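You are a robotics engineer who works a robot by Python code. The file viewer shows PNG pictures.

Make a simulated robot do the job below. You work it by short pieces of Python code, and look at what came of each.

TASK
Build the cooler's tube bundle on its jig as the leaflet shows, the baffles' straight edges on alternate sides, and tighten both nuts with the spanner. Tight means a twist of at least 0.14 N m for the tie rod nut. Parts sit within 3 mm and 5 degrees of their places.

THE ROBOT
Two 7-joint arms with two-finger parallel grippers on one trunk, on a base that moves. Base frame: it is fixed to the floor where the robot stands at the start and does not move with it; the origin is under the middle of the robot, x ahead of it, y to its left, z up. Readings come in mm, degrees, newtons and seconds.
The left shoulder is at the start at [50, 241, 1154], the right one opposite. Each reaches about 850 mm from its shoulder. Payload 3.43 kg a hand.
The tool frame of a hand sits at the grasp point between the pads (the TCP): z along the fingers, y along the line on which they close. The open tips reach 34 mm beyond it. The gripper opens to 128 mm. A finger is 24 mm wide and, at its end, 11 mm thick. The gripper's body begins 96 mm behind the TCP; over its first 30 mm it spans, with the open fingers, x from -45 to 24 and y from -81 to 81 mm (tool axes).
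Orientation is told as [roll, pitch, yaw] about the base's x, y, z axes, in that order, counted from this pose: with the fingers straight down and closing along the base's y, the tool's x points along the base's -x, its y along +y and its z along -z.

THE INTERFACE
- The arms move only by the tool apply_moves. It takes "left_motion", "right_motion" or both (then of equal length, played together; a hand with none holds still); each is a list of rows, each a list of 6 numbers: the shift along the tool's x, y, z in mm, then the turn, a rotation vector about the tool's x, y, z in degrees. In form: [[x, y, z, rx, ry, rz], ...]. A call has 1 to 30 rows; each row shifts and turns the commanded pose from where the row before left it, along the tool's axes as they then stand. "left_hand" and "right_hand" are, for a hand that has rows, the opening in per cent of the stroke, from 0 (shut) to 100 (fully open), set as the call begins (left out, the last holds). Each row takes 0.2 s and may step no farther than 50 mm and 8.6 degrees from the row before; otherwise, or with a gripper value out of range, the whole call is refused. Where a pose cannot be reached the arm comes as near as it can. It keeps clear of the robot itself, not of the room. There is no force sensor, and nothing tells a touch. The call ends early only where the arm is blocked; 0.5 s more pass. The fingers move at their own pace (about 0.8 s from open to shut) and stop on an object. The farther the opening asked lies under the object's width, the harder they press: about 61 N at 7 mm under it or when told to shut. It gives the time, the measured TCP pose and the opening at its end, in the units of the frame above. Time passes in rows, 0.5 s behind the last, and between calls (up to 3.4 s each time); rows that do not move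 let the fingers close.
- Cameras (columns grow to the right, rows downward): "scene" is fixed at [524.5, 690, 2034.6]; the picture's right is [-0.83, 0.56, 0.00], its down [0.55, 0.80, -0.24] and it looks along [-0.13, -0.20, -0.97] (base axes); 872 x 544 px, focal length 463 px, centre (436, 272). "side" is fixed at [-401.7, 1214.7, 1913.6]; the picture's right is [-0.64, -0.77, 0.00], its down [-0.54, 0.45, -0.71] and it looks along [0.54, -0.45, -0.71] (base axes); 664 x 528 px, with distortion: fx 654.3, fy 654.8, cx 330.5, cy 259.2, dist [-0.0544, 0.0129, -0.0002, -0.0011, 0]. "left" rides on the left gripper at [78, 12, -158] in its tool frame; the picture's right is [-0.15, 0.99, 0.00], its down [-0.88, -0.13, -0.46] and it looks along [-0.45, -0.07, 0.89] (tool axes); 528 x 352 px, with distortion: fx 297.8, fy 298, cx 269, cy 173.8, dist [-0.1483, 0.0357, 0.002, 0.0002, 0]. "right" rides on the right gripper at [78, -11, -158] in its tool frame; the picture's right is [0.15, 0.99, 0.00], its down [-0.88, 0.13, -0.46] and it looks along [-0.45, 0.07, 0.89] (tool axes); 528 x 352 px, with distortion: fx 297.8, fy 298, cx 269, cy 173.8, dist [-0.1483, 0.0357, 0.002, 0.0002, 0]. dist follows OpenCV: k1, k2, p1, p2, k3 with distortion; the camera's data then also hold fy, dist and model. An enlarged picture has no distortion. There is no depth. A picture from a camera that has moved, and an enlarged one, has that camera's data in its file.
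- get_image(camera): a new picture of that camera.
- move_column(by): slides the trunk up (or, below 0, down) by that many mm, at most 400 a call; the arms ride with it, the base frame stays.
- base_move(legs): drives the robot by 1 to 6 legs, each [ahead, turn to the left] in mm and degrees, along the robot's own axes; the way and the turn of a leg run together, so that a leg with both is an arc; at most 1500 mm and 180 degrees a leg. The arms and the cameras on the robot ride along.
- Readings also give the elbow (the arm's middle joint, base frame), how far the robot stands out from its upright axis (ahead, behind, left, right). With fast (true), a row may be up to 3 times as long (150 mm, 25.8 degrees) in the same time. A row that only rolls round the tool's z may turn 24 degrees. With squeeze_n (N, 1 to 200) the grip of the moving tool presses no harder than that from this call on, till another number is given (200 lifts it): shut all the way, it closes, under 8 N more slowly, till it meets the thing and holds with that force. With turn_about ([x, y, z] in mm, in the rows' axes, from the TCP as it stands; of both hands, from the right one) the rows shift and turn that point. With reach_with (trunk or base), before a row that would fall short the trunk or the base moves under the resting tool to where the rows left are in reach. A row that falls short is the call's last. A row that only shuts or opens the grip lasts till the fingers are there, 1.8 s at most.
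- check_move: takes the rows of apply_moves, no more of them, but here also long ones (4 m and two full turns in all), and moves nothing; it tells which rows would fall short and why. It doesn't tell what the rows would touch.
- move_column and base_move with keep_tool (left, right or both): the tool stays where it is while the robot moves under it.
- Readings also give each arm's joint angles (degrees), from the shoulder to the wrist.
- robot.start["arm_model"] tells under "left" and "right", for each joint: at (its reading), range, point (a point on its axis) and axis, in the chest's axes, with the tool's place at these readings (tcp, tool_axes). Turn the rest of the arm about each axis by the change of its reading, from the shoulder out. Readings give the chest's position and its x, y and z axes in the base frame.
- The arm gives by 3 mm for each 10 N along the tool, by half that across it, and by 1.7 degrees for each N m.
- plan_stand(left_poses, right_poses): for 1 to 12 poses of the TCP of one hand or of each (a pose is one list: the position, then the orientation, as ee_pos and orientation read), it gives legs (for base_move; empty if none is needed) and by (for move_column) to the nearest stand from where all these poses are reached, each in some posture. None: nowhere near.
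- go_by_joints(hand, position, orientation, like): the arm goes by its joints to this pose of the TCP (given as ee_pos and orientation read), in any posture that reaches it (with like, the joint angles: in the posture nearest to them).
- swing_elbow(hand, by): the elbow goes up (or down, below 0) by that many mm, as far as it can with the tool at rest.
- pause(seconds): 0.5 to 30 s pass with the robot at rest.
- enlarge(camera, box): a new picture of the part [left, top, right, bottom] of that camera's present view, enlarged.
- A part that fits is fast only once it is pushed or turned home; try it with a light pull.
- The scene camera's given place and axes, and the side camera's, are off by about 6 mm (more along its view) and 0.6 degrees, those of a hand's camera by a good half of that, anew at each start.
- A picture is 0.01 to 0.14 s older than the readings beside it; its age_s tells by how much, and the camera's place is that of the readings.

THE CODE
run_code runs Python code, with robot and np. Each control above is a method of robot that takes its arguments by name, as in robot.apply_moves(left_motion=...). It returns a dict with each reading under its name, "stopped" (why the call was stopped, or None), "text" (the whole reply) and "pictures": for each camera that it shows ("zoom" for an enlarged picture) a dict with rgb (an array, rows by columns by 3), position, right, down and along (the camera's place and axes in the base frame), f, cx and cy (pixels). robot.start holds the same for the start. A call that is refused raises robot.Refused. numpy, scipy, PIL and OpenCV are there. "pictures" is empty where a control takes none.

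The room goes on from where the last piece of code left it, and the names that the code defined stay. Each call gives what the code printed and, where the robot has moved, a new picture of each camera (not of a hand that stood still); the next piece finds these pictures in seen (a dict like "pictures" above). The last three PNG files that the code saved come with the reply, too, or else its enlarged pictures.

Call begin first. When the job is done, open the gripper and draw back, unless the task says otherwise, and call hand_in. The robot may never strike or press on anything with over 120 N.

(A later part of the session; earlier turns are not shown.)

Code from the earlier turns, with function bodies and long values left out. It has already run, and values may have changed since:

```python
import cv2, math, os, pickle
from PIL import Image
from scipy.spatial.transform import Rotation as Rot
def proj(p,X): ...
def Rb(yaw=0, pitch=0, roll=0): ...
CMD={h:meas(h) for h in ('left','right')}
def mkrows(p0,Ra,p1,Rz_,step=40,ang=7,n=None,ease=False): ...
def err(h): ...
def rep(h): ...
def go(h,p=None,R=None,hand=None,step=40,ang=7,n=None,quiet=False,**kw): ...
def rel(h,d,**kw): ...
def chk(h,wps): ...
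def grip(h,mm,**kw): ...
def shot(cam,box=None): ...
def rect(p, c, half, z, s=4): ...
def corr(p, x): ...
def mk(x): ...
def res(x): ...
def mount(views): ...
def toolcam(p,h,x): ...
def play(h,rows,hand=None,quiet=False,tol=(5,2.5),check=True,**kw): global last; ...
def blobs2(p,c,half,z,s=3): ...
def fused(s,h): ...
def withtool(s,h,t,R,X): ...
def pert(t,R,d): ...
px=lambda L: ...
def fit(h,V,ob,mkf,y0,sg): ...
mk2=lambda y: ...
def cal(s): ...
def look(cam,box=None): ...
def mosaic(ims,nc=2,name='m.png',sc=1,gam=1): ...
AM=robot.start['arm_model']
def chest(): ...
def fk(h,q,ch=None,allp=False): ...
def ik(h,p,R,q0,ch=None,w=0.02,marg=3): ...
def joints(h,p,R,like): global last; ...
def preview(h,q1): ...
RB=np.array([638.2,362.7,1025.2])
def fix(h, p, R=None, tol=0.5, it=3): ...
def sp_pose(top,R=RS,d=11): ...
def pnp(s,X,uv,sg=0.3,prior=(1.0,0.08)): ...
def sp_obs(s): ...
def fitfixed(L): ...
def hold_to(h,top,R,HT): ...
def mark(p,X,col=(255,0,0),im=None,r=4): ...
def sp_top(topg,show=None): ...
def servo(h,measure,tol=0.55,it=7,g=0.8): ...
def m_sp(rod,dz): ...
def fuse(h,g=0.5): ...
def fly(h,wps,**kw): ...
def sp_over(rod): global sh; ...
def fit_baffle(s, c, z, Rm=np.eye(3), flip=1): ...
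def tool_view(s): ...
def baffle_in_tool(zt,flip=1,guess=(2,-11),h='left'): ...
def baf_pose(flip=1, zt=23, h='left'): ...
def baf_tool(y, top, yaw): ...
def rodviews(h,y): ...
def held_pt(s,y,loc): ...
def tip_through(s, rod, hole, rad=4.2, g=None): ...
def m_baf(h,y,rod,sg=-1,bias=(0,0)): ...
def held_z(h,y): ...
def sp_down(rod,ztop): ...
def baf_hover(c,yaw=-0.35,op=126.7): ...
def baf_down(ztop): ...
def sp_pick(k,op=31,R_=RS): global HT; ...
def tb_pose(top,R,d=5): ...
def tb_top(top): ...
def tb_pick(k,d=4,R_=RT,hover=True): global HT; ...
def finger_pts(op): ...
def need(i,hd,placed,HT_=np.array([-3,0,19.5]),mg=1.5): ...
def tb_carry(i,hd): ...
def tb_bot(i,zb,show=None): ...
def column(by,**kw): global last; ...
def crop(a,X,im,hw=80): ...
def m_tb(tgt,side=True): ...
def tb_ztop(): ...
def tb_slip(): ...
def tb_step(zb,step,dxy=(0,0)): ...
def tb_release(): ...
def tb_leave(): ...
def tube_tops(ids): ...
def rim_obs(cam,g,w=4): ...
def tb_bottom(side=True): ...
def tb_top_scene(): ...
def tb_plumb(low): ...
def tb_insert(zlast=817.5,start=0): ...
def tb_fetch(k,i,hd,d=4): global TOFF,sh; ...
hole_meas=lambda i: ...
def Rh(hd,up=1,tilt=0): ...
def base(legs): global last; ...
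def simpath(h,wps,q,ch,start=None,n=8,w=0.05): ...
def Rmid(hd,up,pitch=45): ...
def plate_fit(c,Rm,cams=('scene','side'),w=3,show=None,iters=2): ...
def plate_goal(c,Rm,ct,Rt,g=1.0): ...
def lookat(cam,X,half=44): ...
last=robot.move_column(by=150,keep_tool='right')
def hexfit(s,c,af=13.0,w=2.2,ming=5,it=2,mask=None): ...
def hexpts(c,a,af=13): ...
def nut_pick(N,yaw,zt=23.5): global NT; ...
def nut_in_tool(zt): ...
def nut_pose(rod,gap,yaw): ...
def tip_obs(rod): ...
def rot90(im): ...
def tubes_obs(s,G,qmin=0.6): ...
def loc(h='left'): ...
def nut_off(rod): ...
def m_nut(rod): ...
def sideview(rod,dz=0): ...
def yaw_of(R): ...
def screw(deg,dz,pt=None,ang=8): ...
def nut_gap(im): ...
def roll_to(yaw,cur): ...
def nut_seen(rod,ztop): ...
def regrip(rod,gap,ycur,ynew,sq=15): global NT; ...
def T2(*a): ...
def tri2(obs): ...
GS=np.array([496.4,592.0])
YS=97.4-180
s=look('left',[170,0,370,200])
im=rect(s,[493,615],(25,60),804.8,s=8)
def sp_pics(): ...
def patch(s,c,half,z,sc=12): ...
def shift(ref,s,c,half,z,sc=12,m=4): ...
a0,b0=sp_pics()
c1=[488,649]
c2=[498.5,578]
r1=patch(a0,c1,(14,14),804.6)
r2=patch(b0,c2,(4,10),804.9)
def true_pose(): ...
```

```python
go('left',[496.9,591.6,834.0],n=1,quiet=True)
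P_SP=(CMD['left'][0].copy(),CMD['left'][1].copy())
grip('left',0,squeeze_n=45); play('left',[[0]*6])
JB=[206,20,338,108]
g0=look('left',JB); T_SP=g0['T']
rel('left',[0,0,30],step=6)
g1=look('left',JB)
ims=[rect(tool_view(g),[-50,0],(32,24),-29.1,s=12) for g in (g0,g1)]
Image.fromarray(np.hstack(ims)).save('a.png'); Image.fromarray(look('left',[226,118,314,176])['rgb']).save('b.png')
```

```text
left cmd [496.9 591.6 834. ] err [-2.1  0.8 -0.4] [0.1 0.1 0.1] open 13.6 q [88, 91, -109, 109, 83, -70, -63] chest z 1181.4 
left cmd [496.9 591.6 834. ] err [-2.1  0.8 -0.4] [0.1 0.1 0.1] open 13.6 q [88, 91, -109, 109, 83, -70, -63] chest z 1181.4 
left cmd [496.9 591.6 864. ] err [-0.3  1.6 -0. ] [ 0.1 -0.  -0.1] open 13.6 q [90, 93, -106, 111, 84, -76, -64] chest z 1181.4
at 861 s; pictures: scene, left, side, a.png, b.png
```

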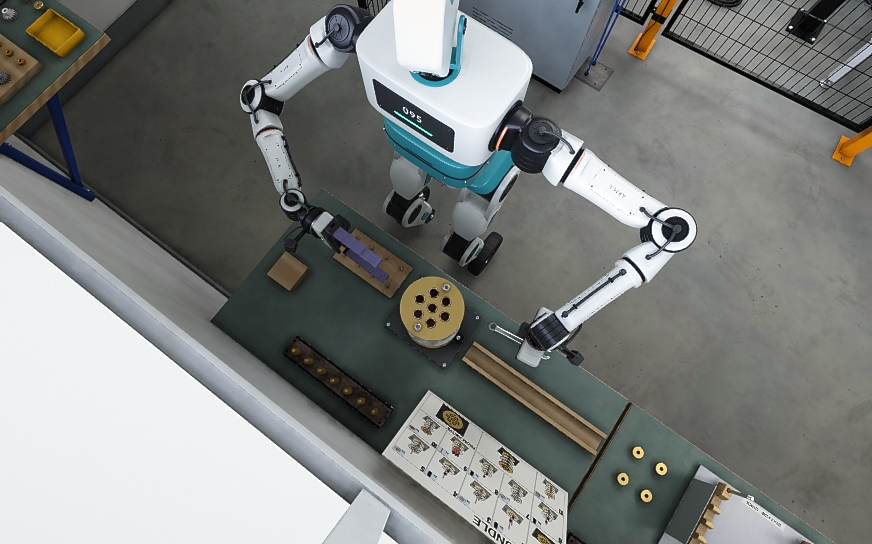

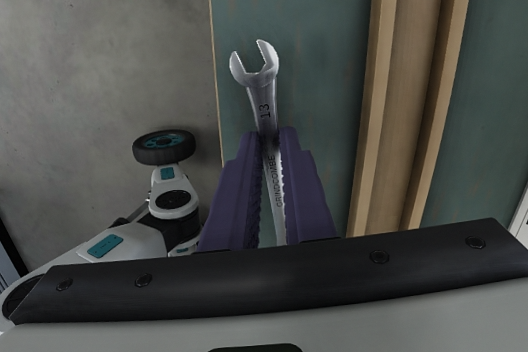

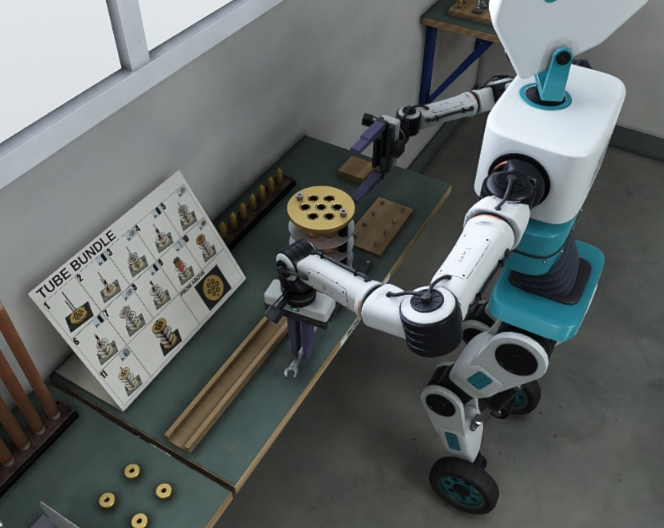

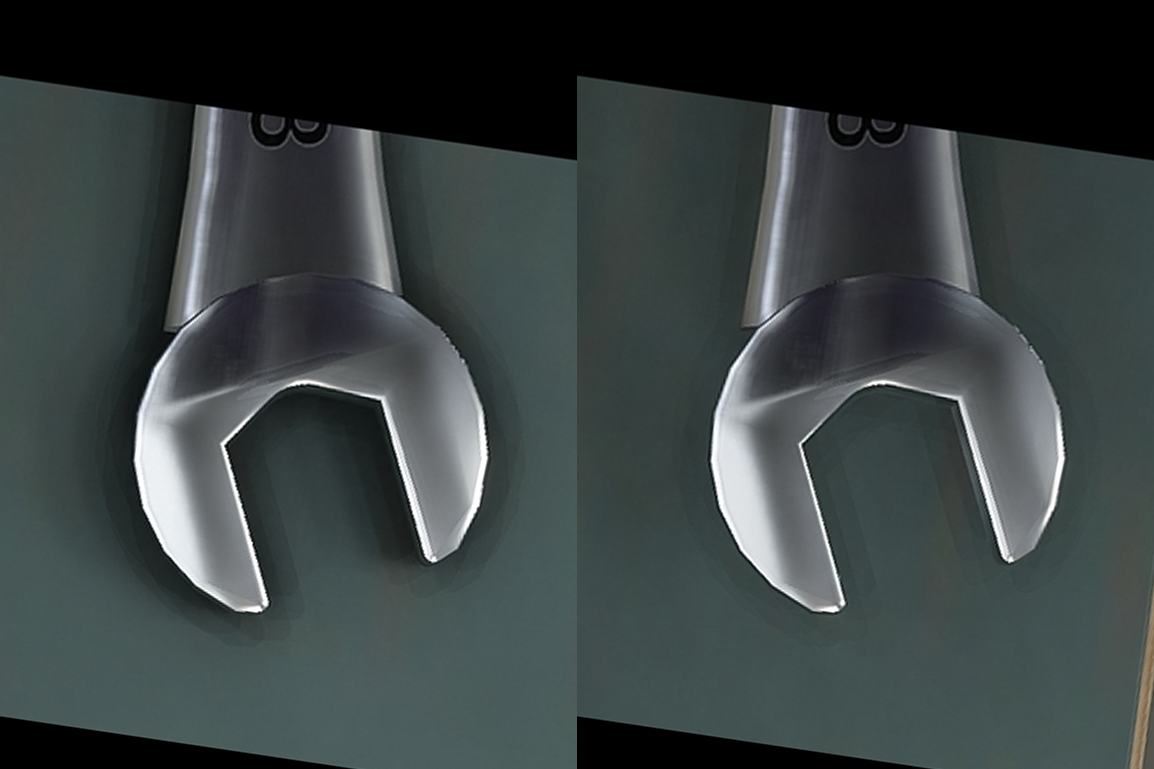

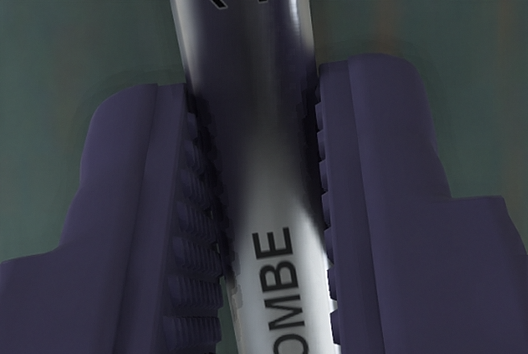

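```python
JA=195.5; JD=np.array([np.cos(np.radians(JA)),np.sin(np.radians(JA))]); JN=np.array([-JD[1],JD[0]])
SEATV=np.array([-53.2,-1.25])+5.3*JD            # nut seat in the tool-view frame
SEAT=np.array([-SEATV[0],SEATV[1],31.6])        # in the tool frame, at the jaw's mid height
NB=np.array([638.3,362.9,1024.2]); NA=np.array([530.8,362.9,1024.2])
def sp_pose(N,yaw,back=0,up=0):
    R=Rb(yaw); a=np.radians(yaw+JA); return N+[-back*np.cos(a),-back*np.sin(a),up]-R@SEAT,R
def nut_in_jaw(back=0,up=0,w=3.0,s=None):
    s=s or look('left',JB); qv=tool_view(s); c0=[*(SEATV+back*JD),-(31.6-5.7+up)]
    c,an,af,q,pts=hexfit(qv,c0,w=w); d=c[:2]-SEATV
    nut_in_jaw.im=rect(qv,[-64,-4],(24,22),c0[2],s=10); nut_in_jaw.s=s
    return d@JD,d@JN,(an-JA+30)%60-30,af,q
p,R=sp_pose(NB,60,back=17,up=30)
fly('left',[([497,592,1115],None),([560,540,1115],Rb(0)),([p[0],p[1],1115],R)])
go('left',p,R,step=12)
print(nut_in_jaw(17,30,w=4))
Image.fromarray(nut_in_jaw.im).save('a.png')
```

```text
left cmd [ 669.4  431.2 1115. ] err [-0.1  3.8 -0.1] [-0.   0.1  0.3] open 13.6 q [-42, 141, 43, 79, 127, -87, 84] chest z 1183.2 
left cmd [ 669.4  431.2 1085.8] err [-0.8 -1.1 -0.4] [0.  0.1 0.3] open 13.6 q [-46, 139, 46, 82, 123, -84, 87] chest z 1180.4 
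(np.float64(16.1835975594739), np.float64(-0.25922955698190436), np.float64(-0.18181440590569764), np.float64(12.790442597871504), 1.0)
at 871 s; pictures: scene, left, side, a.png
```

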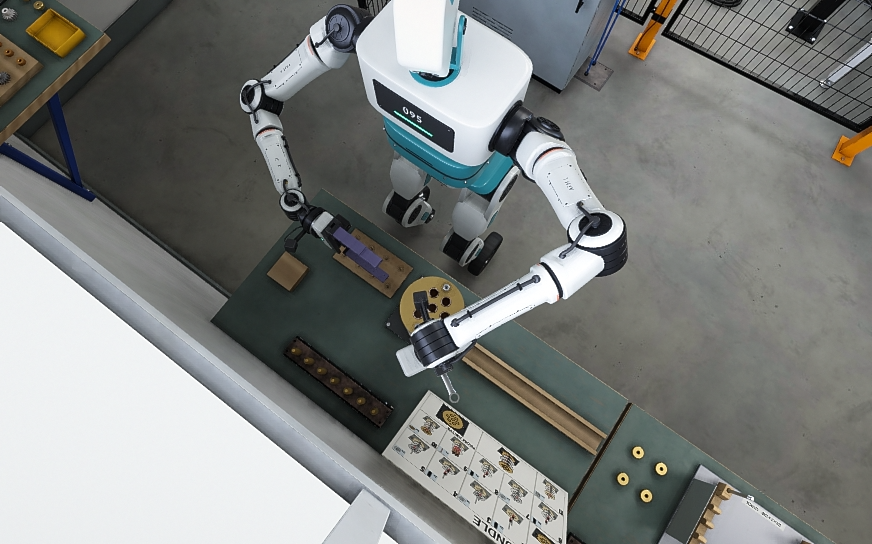

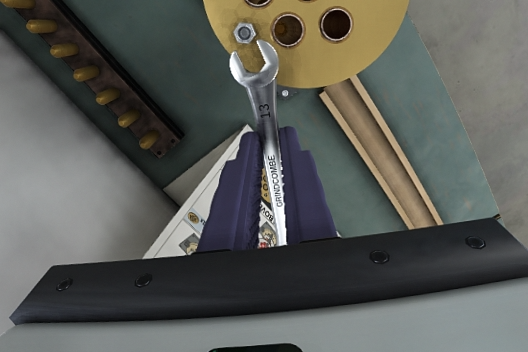

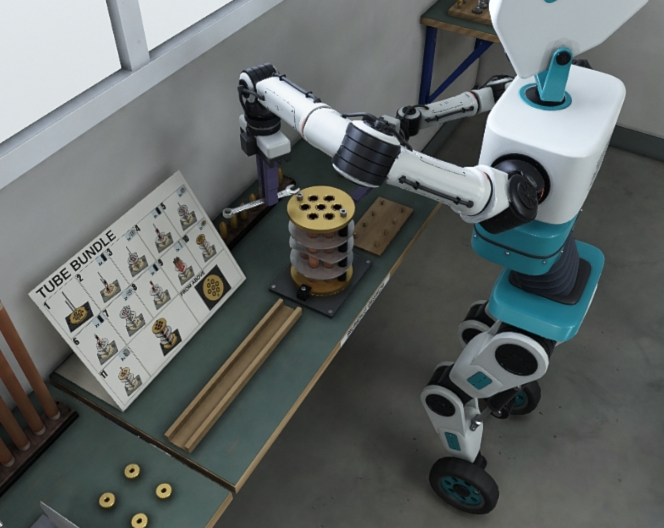

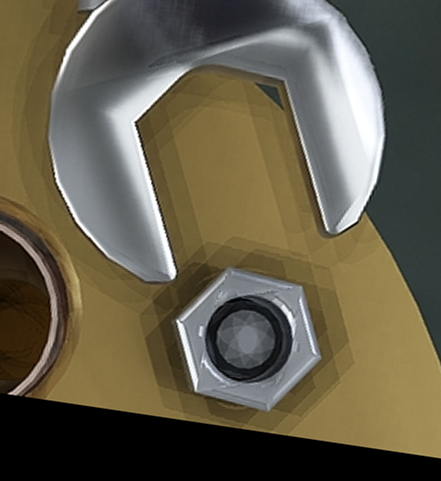

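```python
print(AM['left']['range'])
wps=[sp_pose(NB,y) for y in (60,30,0,-30,-60,-90)]
chk('left',wps); simpath('left',wps,np.array(last['left_joint angles']),chest(),n=4)
p,R=sp_pose(NB,60,back=18,up=6); go('left',p,R,step=8)
print(np.round(nut_in_jaw(17,6),2))
def sideview2(X,w=60,z0=1045,z1=1005,s=9,half=66):
    a=lookat('right',X,half); d=a['position']-X; d[2]=0; d/=np.linalg.norm(d); e=np.array([-d[1],d[0],0])
    xs=np.arange(-w,w,1/s); zs=np.arange(z0,z1,-1/s)
    P=np.array([X[0],X[1],0])+xs[None,:,None]*e+zs[:,None,None]*np.array([0,0,1.])
    uv=proj(a,P.reshape(-1,3)).reshape(len(zs),len(xs),2).astype(np.float32)
    im=cv2.remap(a['rgb'],uv[...,0],uv[...,1],cv2.INTER_CUBIC)
    for z in range(z1+1,z0): im[int(round((z0-z)*s)),:(14 if z%5 else 30)]=(255,0,0)
    return im
Image.fromarray(sideview2(NB+[35,0,0])).save('a.png'); Image.fromarray(sideview(RB)).save('b.png')
```

```text
[[-66.0, 170.0], [-23.0, 147.0], [-147.0, 147.0], [2.0, 144.0], [-164.0, 164.0], [-115.0, 115.0], [-172.0, 172.0]]
every row is in reach
   [ 665.  415. 1056.] err 0.0 margin 8 min j6 80 [-48, 139, 45, 86, 122, -80, 90] elbow [ 399.  549. 1334.]
   [ 687.  394. 1056.] err 0.0 margin 4 min j6 80 [-53, 143, 51, 80, 121, -82, 61] elbow [ 422.  532. 1324.]
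   [ 697.  366. 1056.] err 0.0 margin 3 min j6 82 [-60, 144, 62, 78, 115, -87, 35] elbow [ 441.  524. 1301.]
   [ 690.  336. 1056.] err 4.8 margin 3 min j6 88 [-63, 144, 68, 81, 112, -88, 11] elbow [ 446.  523. 1293.]
   [ 670.  314. 1056.] err 4.5 margin 3 min j6 88 [-63, 144, 70, 86, 112, -88, -13] elbow [ 446.  523. 1293.]
   [ 641.  305. 1056.] err 1.6 margin 3 min j6 88 [-63, 142, 72, 93, 111, -89, -38] elbow [ 442.  530. 1292.]
left cmd [ 669.7  432.2 1061.8] err [ 0.5 -1.7 -0. ] [0.  0.1 0.2] open 13.6 q [-48, 138, 45, 84, 122, -81, 88] chest z 1180.4 
[17.27 -1.8  -0.5  12.73  0.98]
at 873 s; pictures: scene, left, side, a.png, b.png
```

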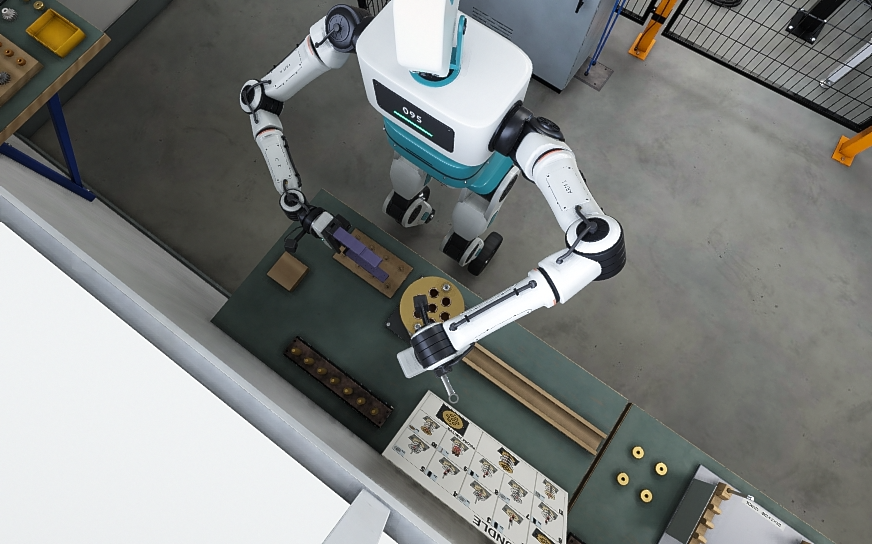

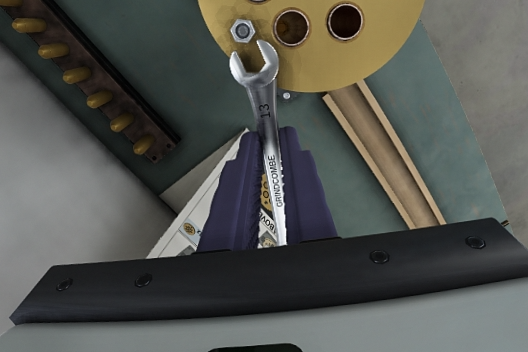

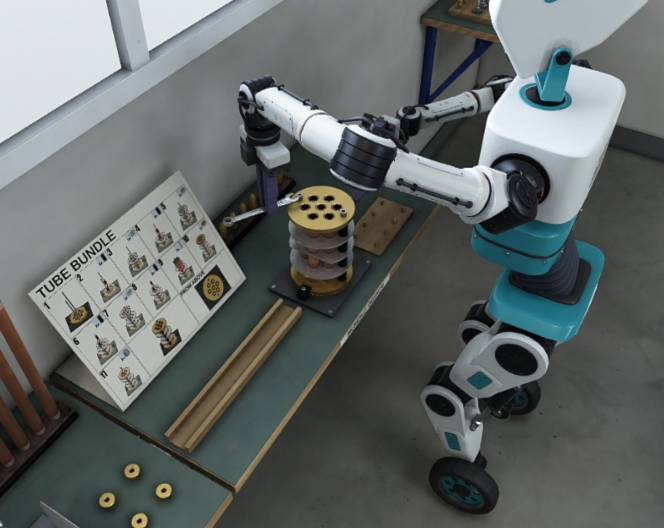

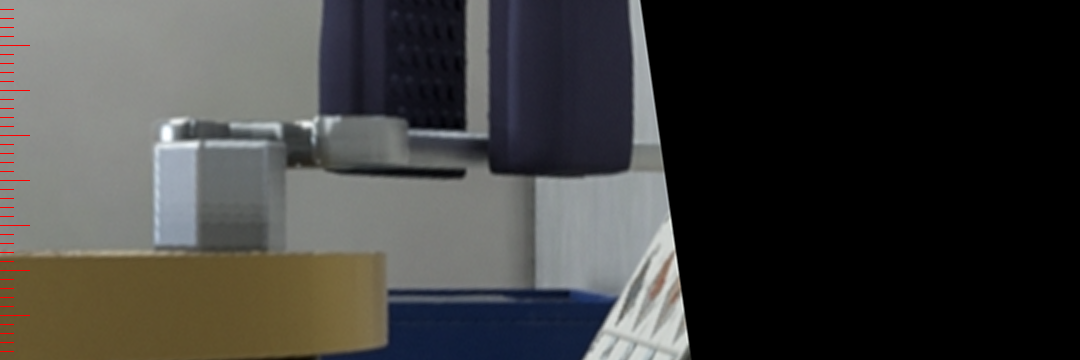

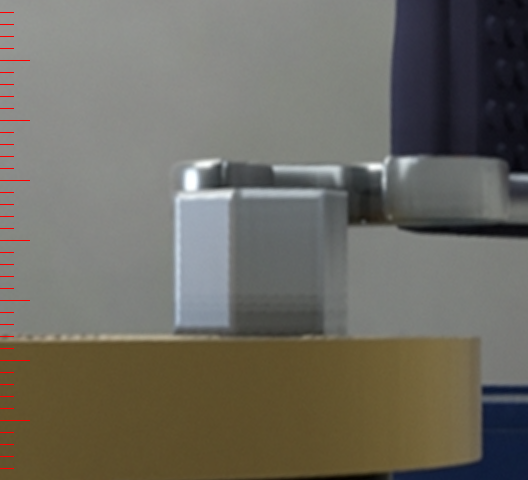

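```python
rel('left',[3,10,60],step=15)
fly('left',[([560,540,1125],Rb(30)),([500,590,1100],Rb(30))])
q0=np.array(last['left_joint angles'])
q1,e=ik('left',np.array([540,500,1100.]),Rb(30),np.array([120,70,-98,108,104,-105,70.]),chest()); print(q1.round(),e)
preview('left',q1)
```

```text
left cmd [ 672.7  442.2 1121.8] err [ 1.4 -0.4  2.3] [-0.1  0.   0.3] open 13.6 q [-44, 140, 46, 76, 125, -90, 84] chest z 1180.3 
left cmd [ 500.  590. 1100.] err [-0.1 -2.4  1. ] [-0.1  0.1  0.1] open 13.6 q [-16, 95, 42, 105, 102, -113, 51] chest z 1180.9 
[ 121.   74.  -97.  108.  106. -109.   66.] 0.0007964802662802932
[ 500.  587. 1100.] [-0.  0. -1.] elbow [ 236.  665. 1216.] wrist [ 500.  587. 1336.]
[ 495.  586. 1086.] [ 0.  -0.1 -1. ] elbow [ 228.  667. 1198.] wrist [ 494.  602. 1321.]
[ 500.  570. 1072.] [ 0.  -0.1 -1. ] elbow [ 234.  667. 1180.] wrist [ 499.  601. 1306.]
[ 512.  545. 1066.] [-0.  -0.2 -1. ] elbow [ 252.  665. 1172.] wrist [ 513.  585. 1298.]
[ 526.  519. 1069.] [-0.  -0.2 -1. ] elbow [ 275.  661. 1177.] wrist [ 528.  558. 1302.]
[ 536.  502. 1081.] [-0.  -0.1 -1. ] elbow [ 294.  656. 1199.] wrist [ 539.  526. 1316.]
[ 540.  500. 1100.] [-0.  0. -1.] elbow [ 301.  650. 1233.] wrist [ 540.  500. 1336.]
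at 876 s; pictures: scene, left, side
```

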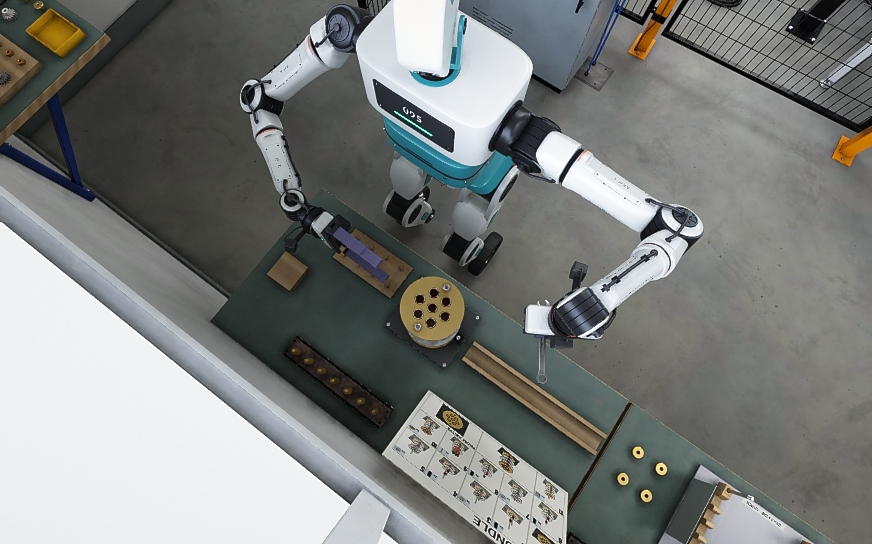

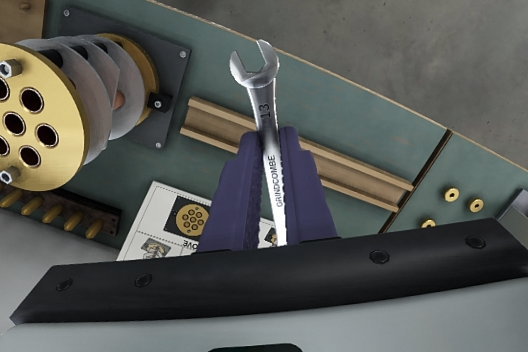

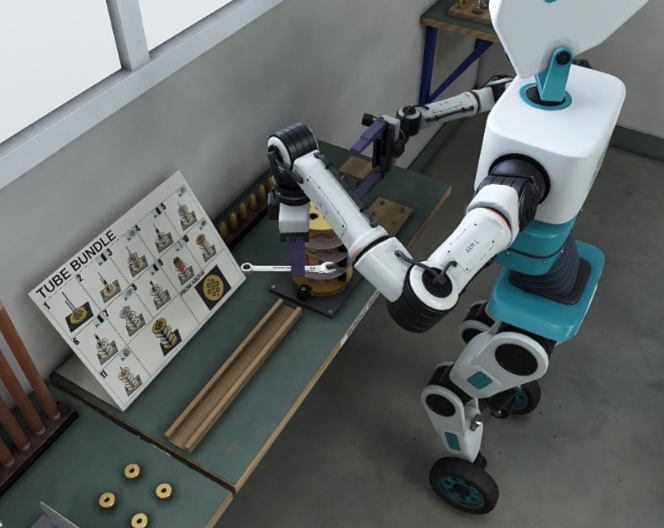

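```python
joints('left',[540,500,1100],Rb(30),q1)
p,R=sp_pose(NB,60,back=18,up=30)
fly('left',[([p[0],p[1],1105],R)],step=25)
go('left',p,R,step=12); fuse('left')
wps=[sp_pose(NB,y) for y in (60,30,0,-30,-60,-90)]
chk('left',wps); simpath('left',wps,np.array(last['left_joint angles']),chest(),n=4)
print(np.round(nut_in_jaw(17,30,w=4),2))
```

```text
Traceback (most recent call last):
  File "code126", line 1, in <module>
    joints('left',[540,500,1100],Rb(30),q1)
    ~~~~~~^^^^^^^^^^^^^^^^^^^^^^^^^^^^^^^^^
  File "code22", line 4, in joints
    last=robot.go_by_joints(hand=h,position=b2w(p).tolist(),orientation=R2o(B@R).tolist(),like=[float(a) for a in like])
Refused: it found no way there; nothing moved
at 876 s; pictures: scene, side
```

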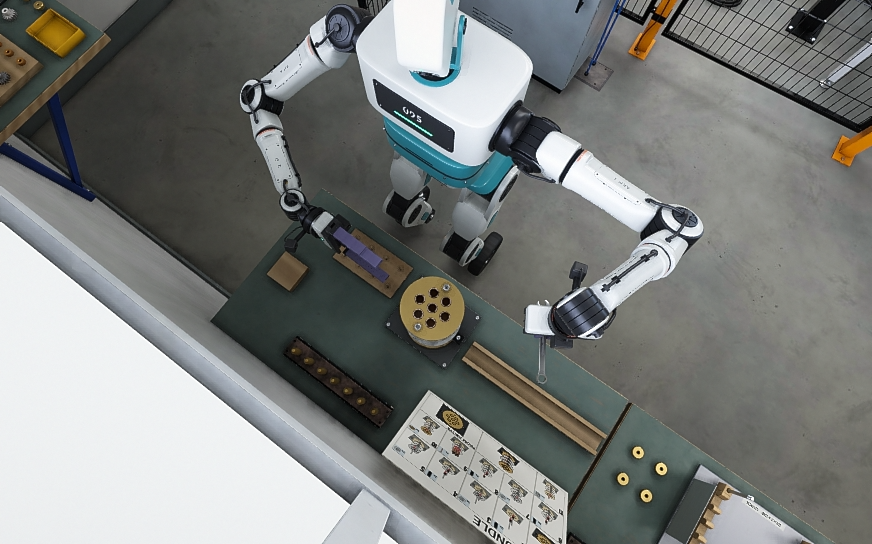

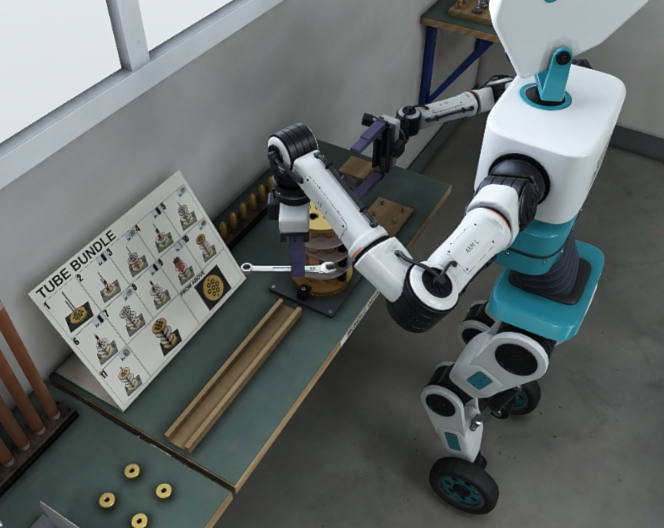

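```python
fly('left',[([490,610,1000],Rb(10))],step=25)
q1,e=ik('left',np.array([490,590,1010.]),Rb(10),np.array([112,88,-100,112,92,-100,35.]),chest()); print(q1.round(),e)
preview('left',q1)
joints('left',[490,590,1010],Rb(10),q1)
```

```text
left cmd [ 490.  610. 1000.] err [ 1.3  1.5 -2.7] [-0.1 -0.1  0.2] open 13.6 q [-22, 80, 39, 110, 87, -109, 25] chest z 1182.2 
[ 113.   95.  -99.  113.   94. -103.   30.] 0.0011753232121770978
[492. 612. 998.] [ 0. -0. -1.] elbow [ 211.  666. 1138.] wrist [ 492.  613. 1234.]
[ 509.  591. 1003.] [ 0.  0. -1.] elbow [ 232.  666. 1148.] wrist [ 507.  589. 1239.]
[ 517.  581. 1012.] [ 0.  0. -1.] elbow [ 242.  667. 1163.] wrist [ 515.  573. 1248.]
[ 516.  582. 1020.] [ 0.   0.1 -1. ] elbow [ 242.  667. 1178.] wrist [ 514.  567. 1256.]
[ 509.  588. 1024.] [ 0.   0.1 -1. ] elbow [ 232.  668. 1187.] wrist [ 508.  571. 1259.]
[ 499.  593. 1020.] [ 0.   0.1 -1. ] elbow [ 219.  669. 1187.] wrist [ 498.  580. 1256.]
[ 490.  590. 1010.] [-0. -0. -1.] elbow [ 208.  669. 1177.] wrist [ 490.  590. 1246.]
left cmd [ 490.  590. 1010.] err [0.1 0.8 0.4] [ 0.   0.  -0.1] open 13.6 q [83, 94, -70, 113, 96, -102, 29] chest z 1174.1
at 883 s; pictures: scene, left, side
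```

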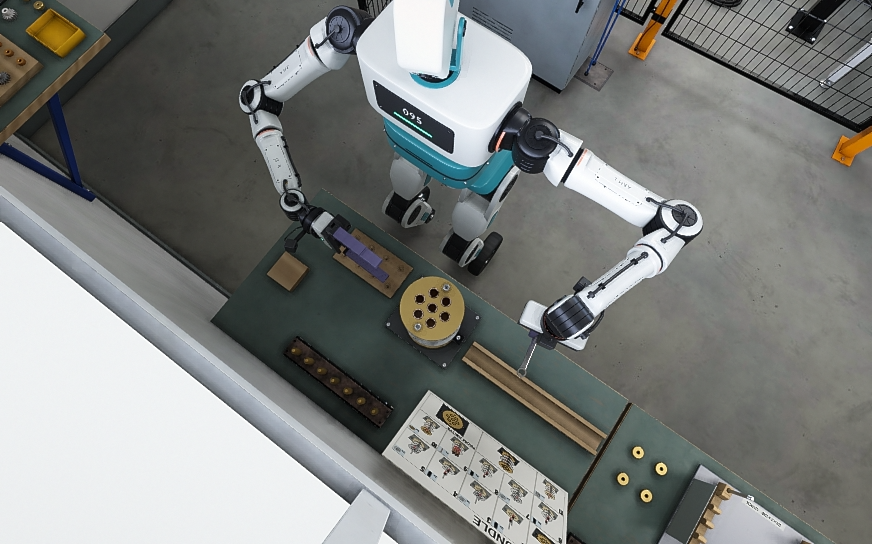

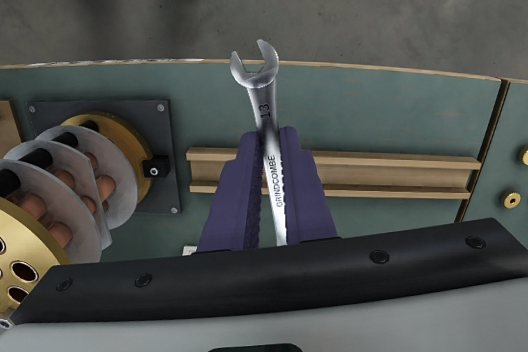

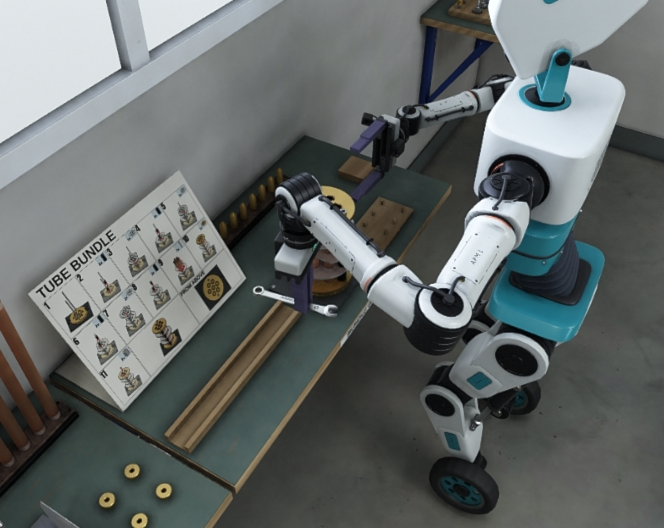

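```python
fly('left',[([520,520,1020],Rb(10))],step=20)
fly('left',[([560,500,1095],Rb(20))],step=20)
p,R=sp_pose(NB,60,back=18,up=30)
fly('left',[([p[0],p[1],1095],R)],step=25)
go('left',p,R,step=12); fuse('left')
wps=[sp_pose(NB,y) for y in (60,30,0,-30,-60,-90)]
chk('left',wps); simpath('left',wps,np.array(last['left_joint angles']),chest(),n=4)
print(np.round(nut_in_jaw(17,30,w=4),2))
Image.fromarray(np.hstack([rect(tool_view(g),[-58,-2],(20,20),-29.1,s=12) for g in (g1,nut_in_jaw.s)])).save('a.png')
```

```text
left cmd [ 520.  520. 1020.] err [-0.7 -0.  -1.6] [ 0.   0.  -0.1] open 13.6 q [84, 83, -68, 116, 96, -104, 43] chest z 1178.7 
left cmd [ 560.  500. 1095.] err [0.1 1.1 2.2] [ 0.  -0.1  0. ] open 13.6 q [98, 71, -71, 104, 100, -115, 56] chest z 1177.7 
left cmd [ 669.7  432.2 1095. ] err [-0.  -1.   1.6] [ 0.1 -0.1 -0.1] open 13.6 q [106, 48, -86, 81, 98, -107, 94] chest z 1177.7 
left cmd [ 669.7  432.2 1085.8] err [-0.9  1.8 -0.9] [-0.1 -0.1 -0.1] open 13.6 q [105, 49, -86, 82, 98, -106, 94] chest z 1177.7 
every row is in reach
   [ 665.  415. 1056.] err 0.0 margin 10 min j6 102 [102, 49, -87, 86, 97, -102, 98] elbow [ 422.  578. 1225.]
   [ 687.  394. 1056.] err 0.0 margin 13 min j6 102 [101, 44, -87, 80, 96, -102, 67] elbow [ 443.  556. 1226.]
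   [ 697.  366. 1056.] err 0.0 margin 13 min j6 102 [101, 39, -86, 78, 96, -102, 40] elbow [ 458.  536. 1226.]
   [ 690.  336. 1056.] err 0.0 margin 13 min j6 102 [100, 37, -85, 79, 96, -102, 14] elbow [ 466.  525. 1226.]
   [ 670.  314. 1056.] err 0.0 margin 12 min j6 102 [100, 37, -84, 85, 97, -103, -10] elbow [ 467.  525. 1224.]
   [ 641.  305. 1056.] err 0.0 margin 12 min j6 103 [99, 39, -82, 93, 98, -103, -34] elbow [ 461.  534. 1220.]
[18.65  0.58 -0.14 12.78  0.92]
at 889 s; pictures: scene, left, side, a.png
```

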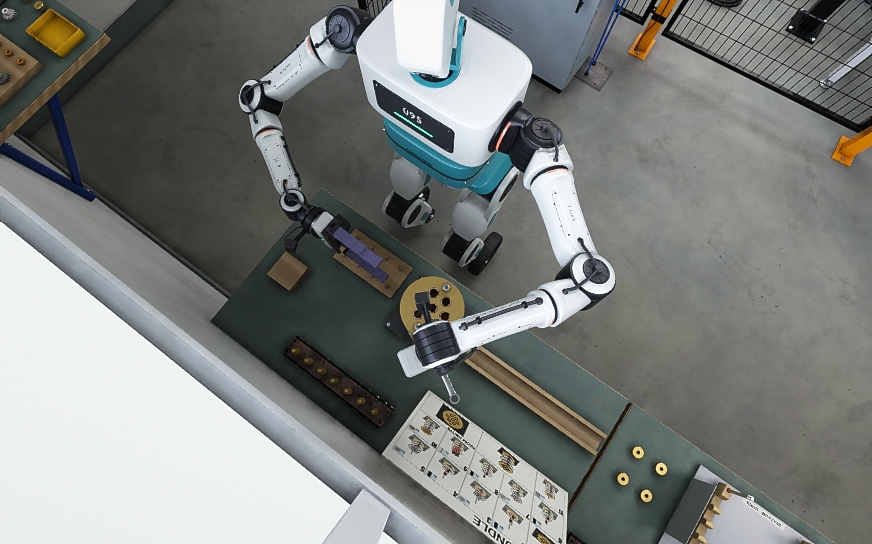

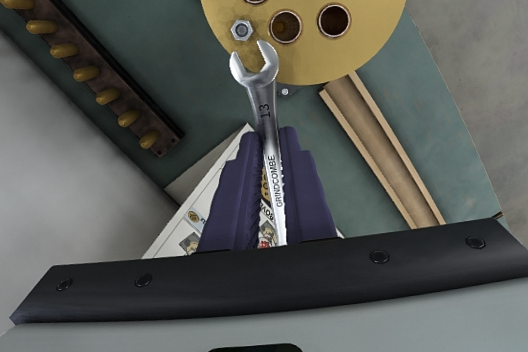

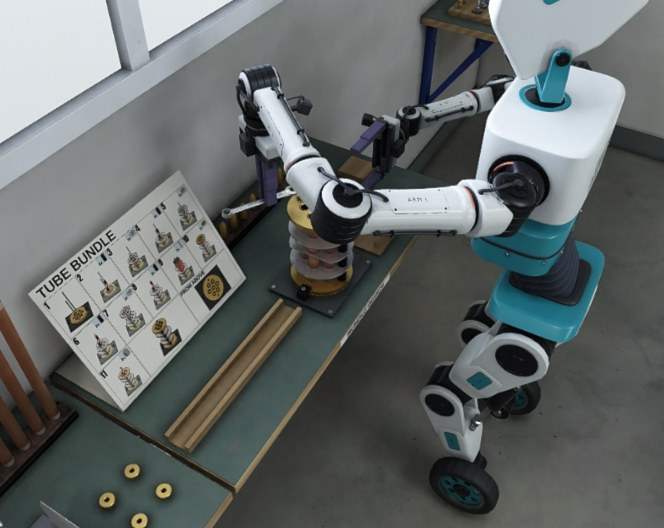

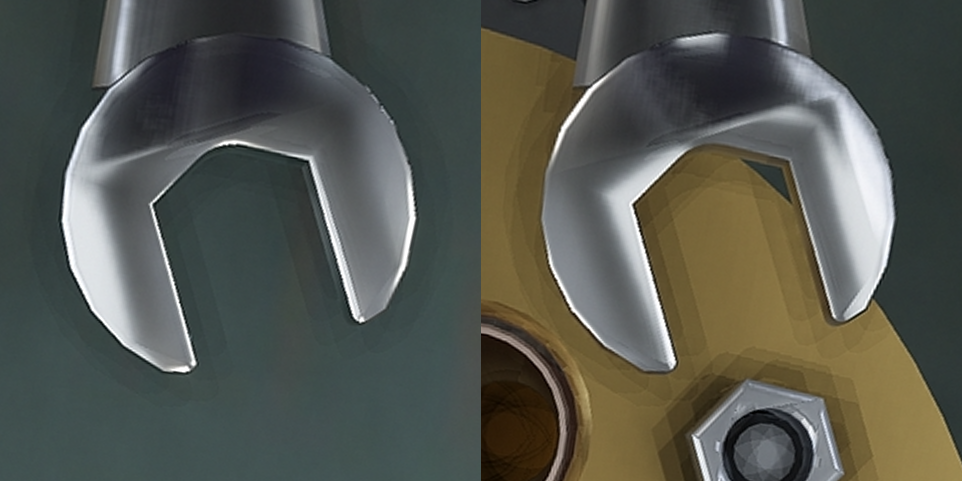

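```python
def jmove(along,lat,up=0,**kw):
    # move the jaw along its opening / sideways (tool-view axes)
    d=along*JD+lat*JN; return play('left',[[float(-d[0]),float(d[1]),float(-up),0,0,0]],quiet=True,check=False,**kw)
def jservo(back,tol=0.3,it=7,up=0):
    for k in range(it):
        a,l,an,af,q=nut_in_jaw(back,up,w=3); print('  along %.2f lat %.2f ang %.1f af %.2f q %.2f'%(a,l,an,af,q)); assert q>0.45
        if abs(l)<tol and abs(a-back)<1.0: return True
        jmove(0.8*(a-back),0.8*l)
p,R=sp_pose(NB,60,back=18,up=0); go('left',p,R,step=8)
jservo(17,tol=0.8); jmove(3,0); jservo(14)
Image.fromarray(nut_in_jaw.im).save('a.png'); Image.fromarray(sideview(RB)).save('b.png')
```

```text
left cmd [ 669.7  432.2 1055.8] err [ 1.8 -0.8 -1.1] [-0.2 -0.1  0.3] open 13.6 q [102, 50, -87, 84, 96, -103, 95] chest z 1177.7 
  along 17.00 lat -1.92 ang -0.5 af 12.77 q 0.97
  along 16.96 lat -0.46 ang -0.8 af 12.79 q 0.92
  along 13.24 lat -0.14 ang -0.3 af 12.84 q 1.00
at 891 s; pictures: scene, left, side, a.png, b.png
```

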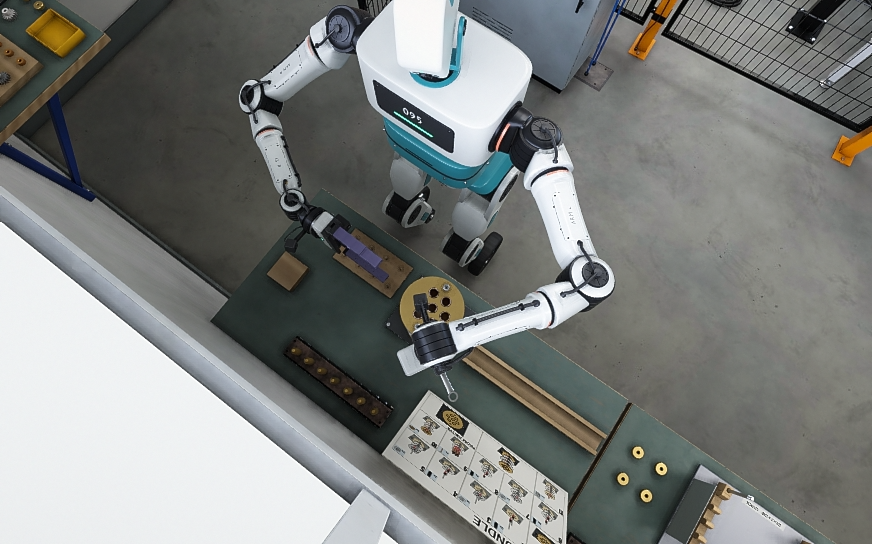

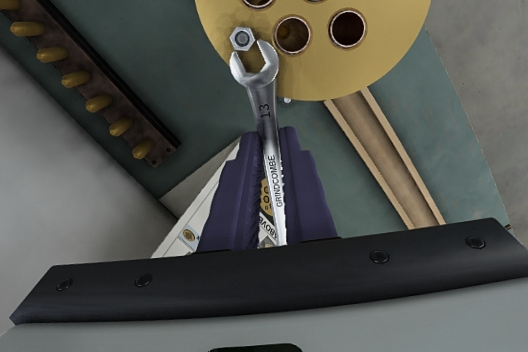

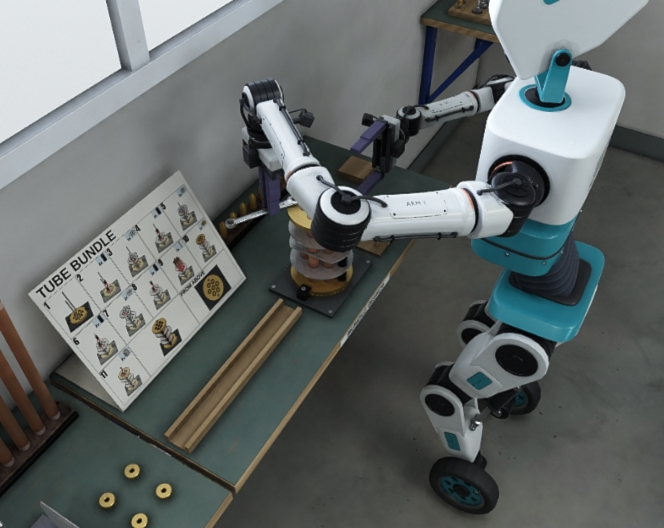

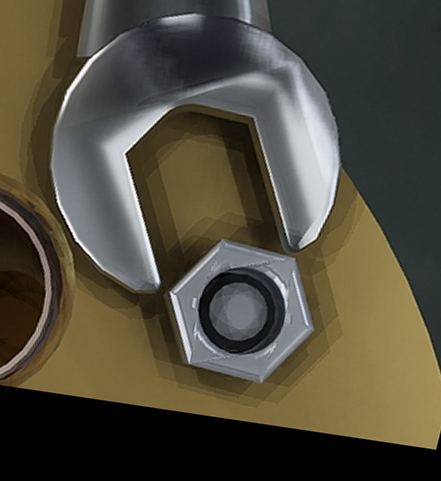

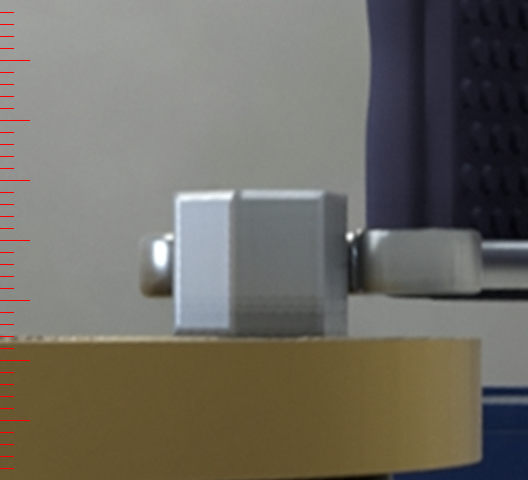

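```python
def slide_on(a):
    for step in (2.5,3.5,3.5,3.5,3,2):
        st=min(step,a-0.2)
        if st<0.5: break
        jmove(st,0); a2,l,an,af,q=nut_in_jaw(a-st,0,w=2.6); print('  along %.2f lat %.2f ang %.1f af %.2f q %.2f'%(a2,l,an,af,q),err('left')[0].round(1))
        if a2>a-st+1.8: print('blocked'); break
        a=a2
    return a
a=slide_on(13.24)
Image.fromarray(nut_in_jaw.im).save('a.png'); Image.fromarray(sideview(RB)).save('b.png')
```

```text
along 11.85 lat -0.31 ang -0.1 af 12.84 q 1.00 [ 0.4 -0.1  0.3]
  along 8.76 lat 0.01 ang -0.6 af 12.93 q 0.92 [ 0.4  0.2 -0. ]
  along 4.93 lat 0.09 ang -0.7 af 12.98 q 0.91 [-0.2 -0.9 -1.2]
  along 2.03 lat 0.13 ang -0.8 af 13.03 q 0.97 [ 0.5  0.1 -1.3]
  along -0.57 lat 0.21 ang -0.8 af 13.09 q 0.97 [ 1.4  0.6 -2.7]
at 894 s; pictures: scene, left, side, a.png, b.png
```

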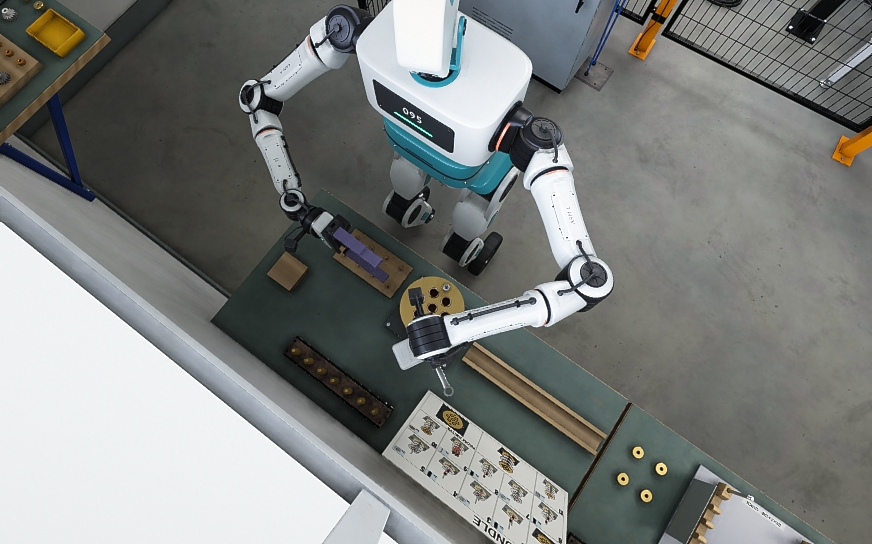

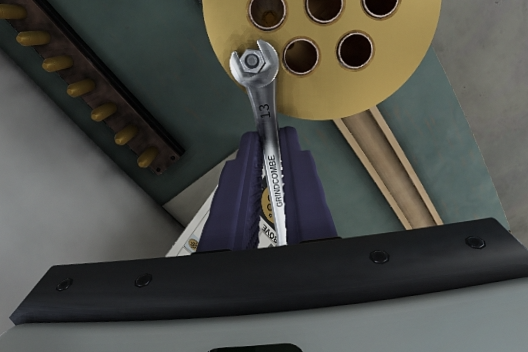

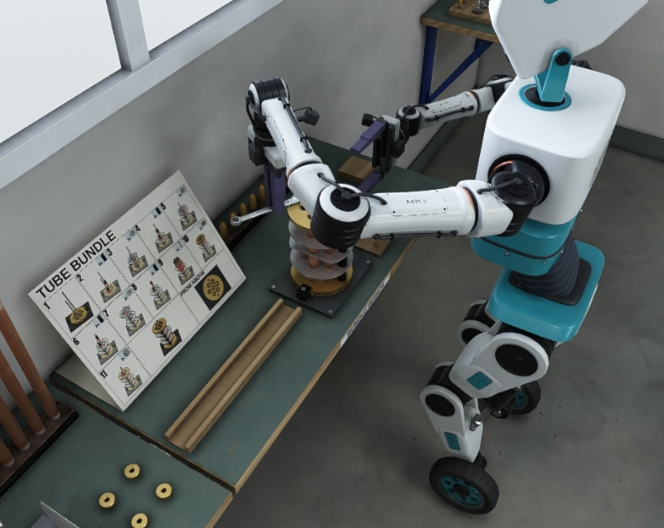

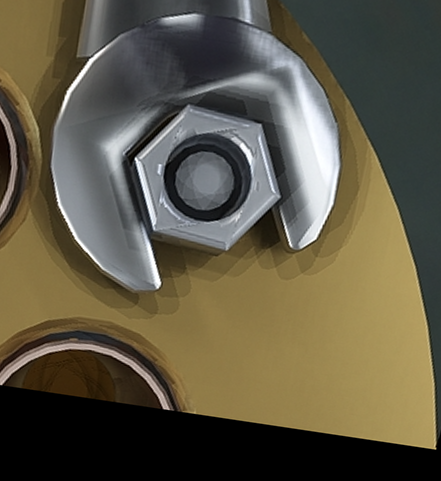

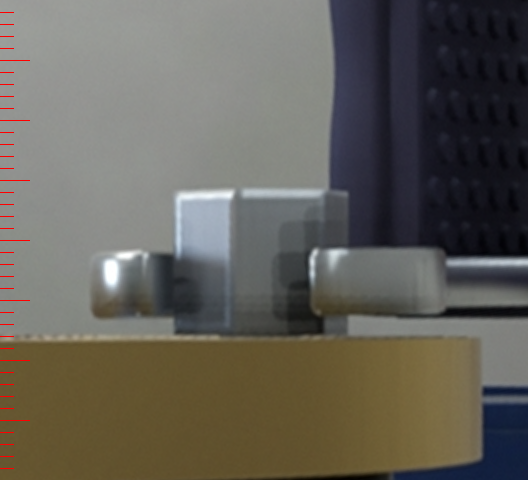

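```python
jmove(-0.3,0,1.8)
B13=[214,78,322,150]; BTX=[226,146,334,218]
def txt_pics(): return tool_view(look('left',B13)),tool_view(look('left',BTX))
ta,tb=txt_pics(); C13=[-27.5,0.2]; CTX=[24,0.0]
R13=patch(ta,C13,(6.5,5.5),-29.2,sc=14); RTX=patch(tb,CTX,(14,3.0),-28.9,sc=14)
def defl():
    a,b=txt_pics(); d1,v1=shift(R13,a,C13,(6.5,5.5),-29.2,sc=14,m=2); d2,v2=shift(RTX,b,CTX,(14,3.0),-28.9,sc=14,m=2)
    return np.degrees((d2[1]-d1[1])/(CTX[0]-C13[0])),d1,d2,min(v1,v2)
def state(show=True):
    a,l,an,af,q=nut_in_jaw(0,0,w=2.2); y=yaw_of(nut_in_jaw.s['T'][1]); yc=yaw_of(CMD['left'][1]); e,ea=err('left'); df,d1,d2,v=defl()
    et=CMD['left'][1].T@e
    r=dict(cmd=yc,yaw=y,lag=(y-yc+180)%360-180,a=a,l=l,an=an,nut=y+JA+an,df=df,et=et,af=af,q=q,op=last['left_opening'])
    if show: print('cmd %.1f lag %.2f | nut %.1f in-jaw %.1f along %.2f lat %.2f q %.2f af %.2f| defl %.2f d13 %s v %.2f | e_tool %s open %.1f'%(yc,r['lag'],r['nut'],an,a,l,q,af,df,d1.round(2),v,et.round(1),r['op']))
    return r
def turn(deg,dz=0,ang=3):
    p,R=CMD['left']; c=p+R@SEAT; n=int(np.ceil(abs(deg)/ang-1e-6)); rows=[]
    for k in range(1,n+1):
        Rk=Rot.from_euler('z',deg*k/n,degrees=True).as_matrix()@CMD['left'][1]; pk=c+[0,0,dz*k/n]-Rk@SEAT
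        rows+=mkrows(p,R,pk,Rk,n=1); p,R=pk,Rk
    play('left',rows,tol=(7,4),quiet=True,check=abs(deg)>8)
HB=[state()]
for k in range(4):
    turn(-4); HB.append(state())
Image.fromarray(nut_in_jaw.im).save('a.png'); Image.fromarray(sideview(RB)).save('b.png')
Image.fromarray(np.hstack([np.pad(R13,((0,RTX.shape[0]-R13.shape[0]),(0,0))),RTX]).astype(np.uint8)).save('c.png')
```

```text
cmd 60.0 lag 0.37 | nut 255.0 in-jaw -0.9 along -0.33 lat -0.17 q 0.98 af 12.76| defl 0.01 d13 [-0.   -0.01] v 0.94 | e_tool [ 0.7 -0.7  1.7] open 13.6
cmd 56.0 lag 0.02 | nut 254.2 in-jaw 2.7 along -0.16 lat -0.27 q 0.90 af 12.82| defl 0.01 d13 [-0. -0.] v 0.89 | e_tool [ 0.1 -1.9  2.1] open 13.6
cmd 52.0 lag 0.17 | nut 250.7 in-jaw 3.1 along -0.27 lat -0.31 q 0.98 af 12.80| defl 0.01 d13 [ 0.   -0.01] v 0.84 | e_tool [-0.3 -1.6  1.2] open 13.6
cmd 48.0 lag 0.23 | nut 246.2 in-jaw 2.5 along 0.20 lat -0.28 q 0.87 af 12.79| defl 0.02 d13 [-0. -0.] v 0.82 | e_tool [-0.4 -1.1  0.4] open 13.6
cmd 44.0 lag 0.23 | nut 242.6 in-jaw 2.9 along -0.05 lat -0.31 q 0.93 af 12.78| defl 0.03 d13 [-0.   -0.02] v 0.81 | e_tool [-0.3 -0.1  0.7] open 13.6
at 897 s; pictures: scene, left, side, a.png, b.png, c.png
```

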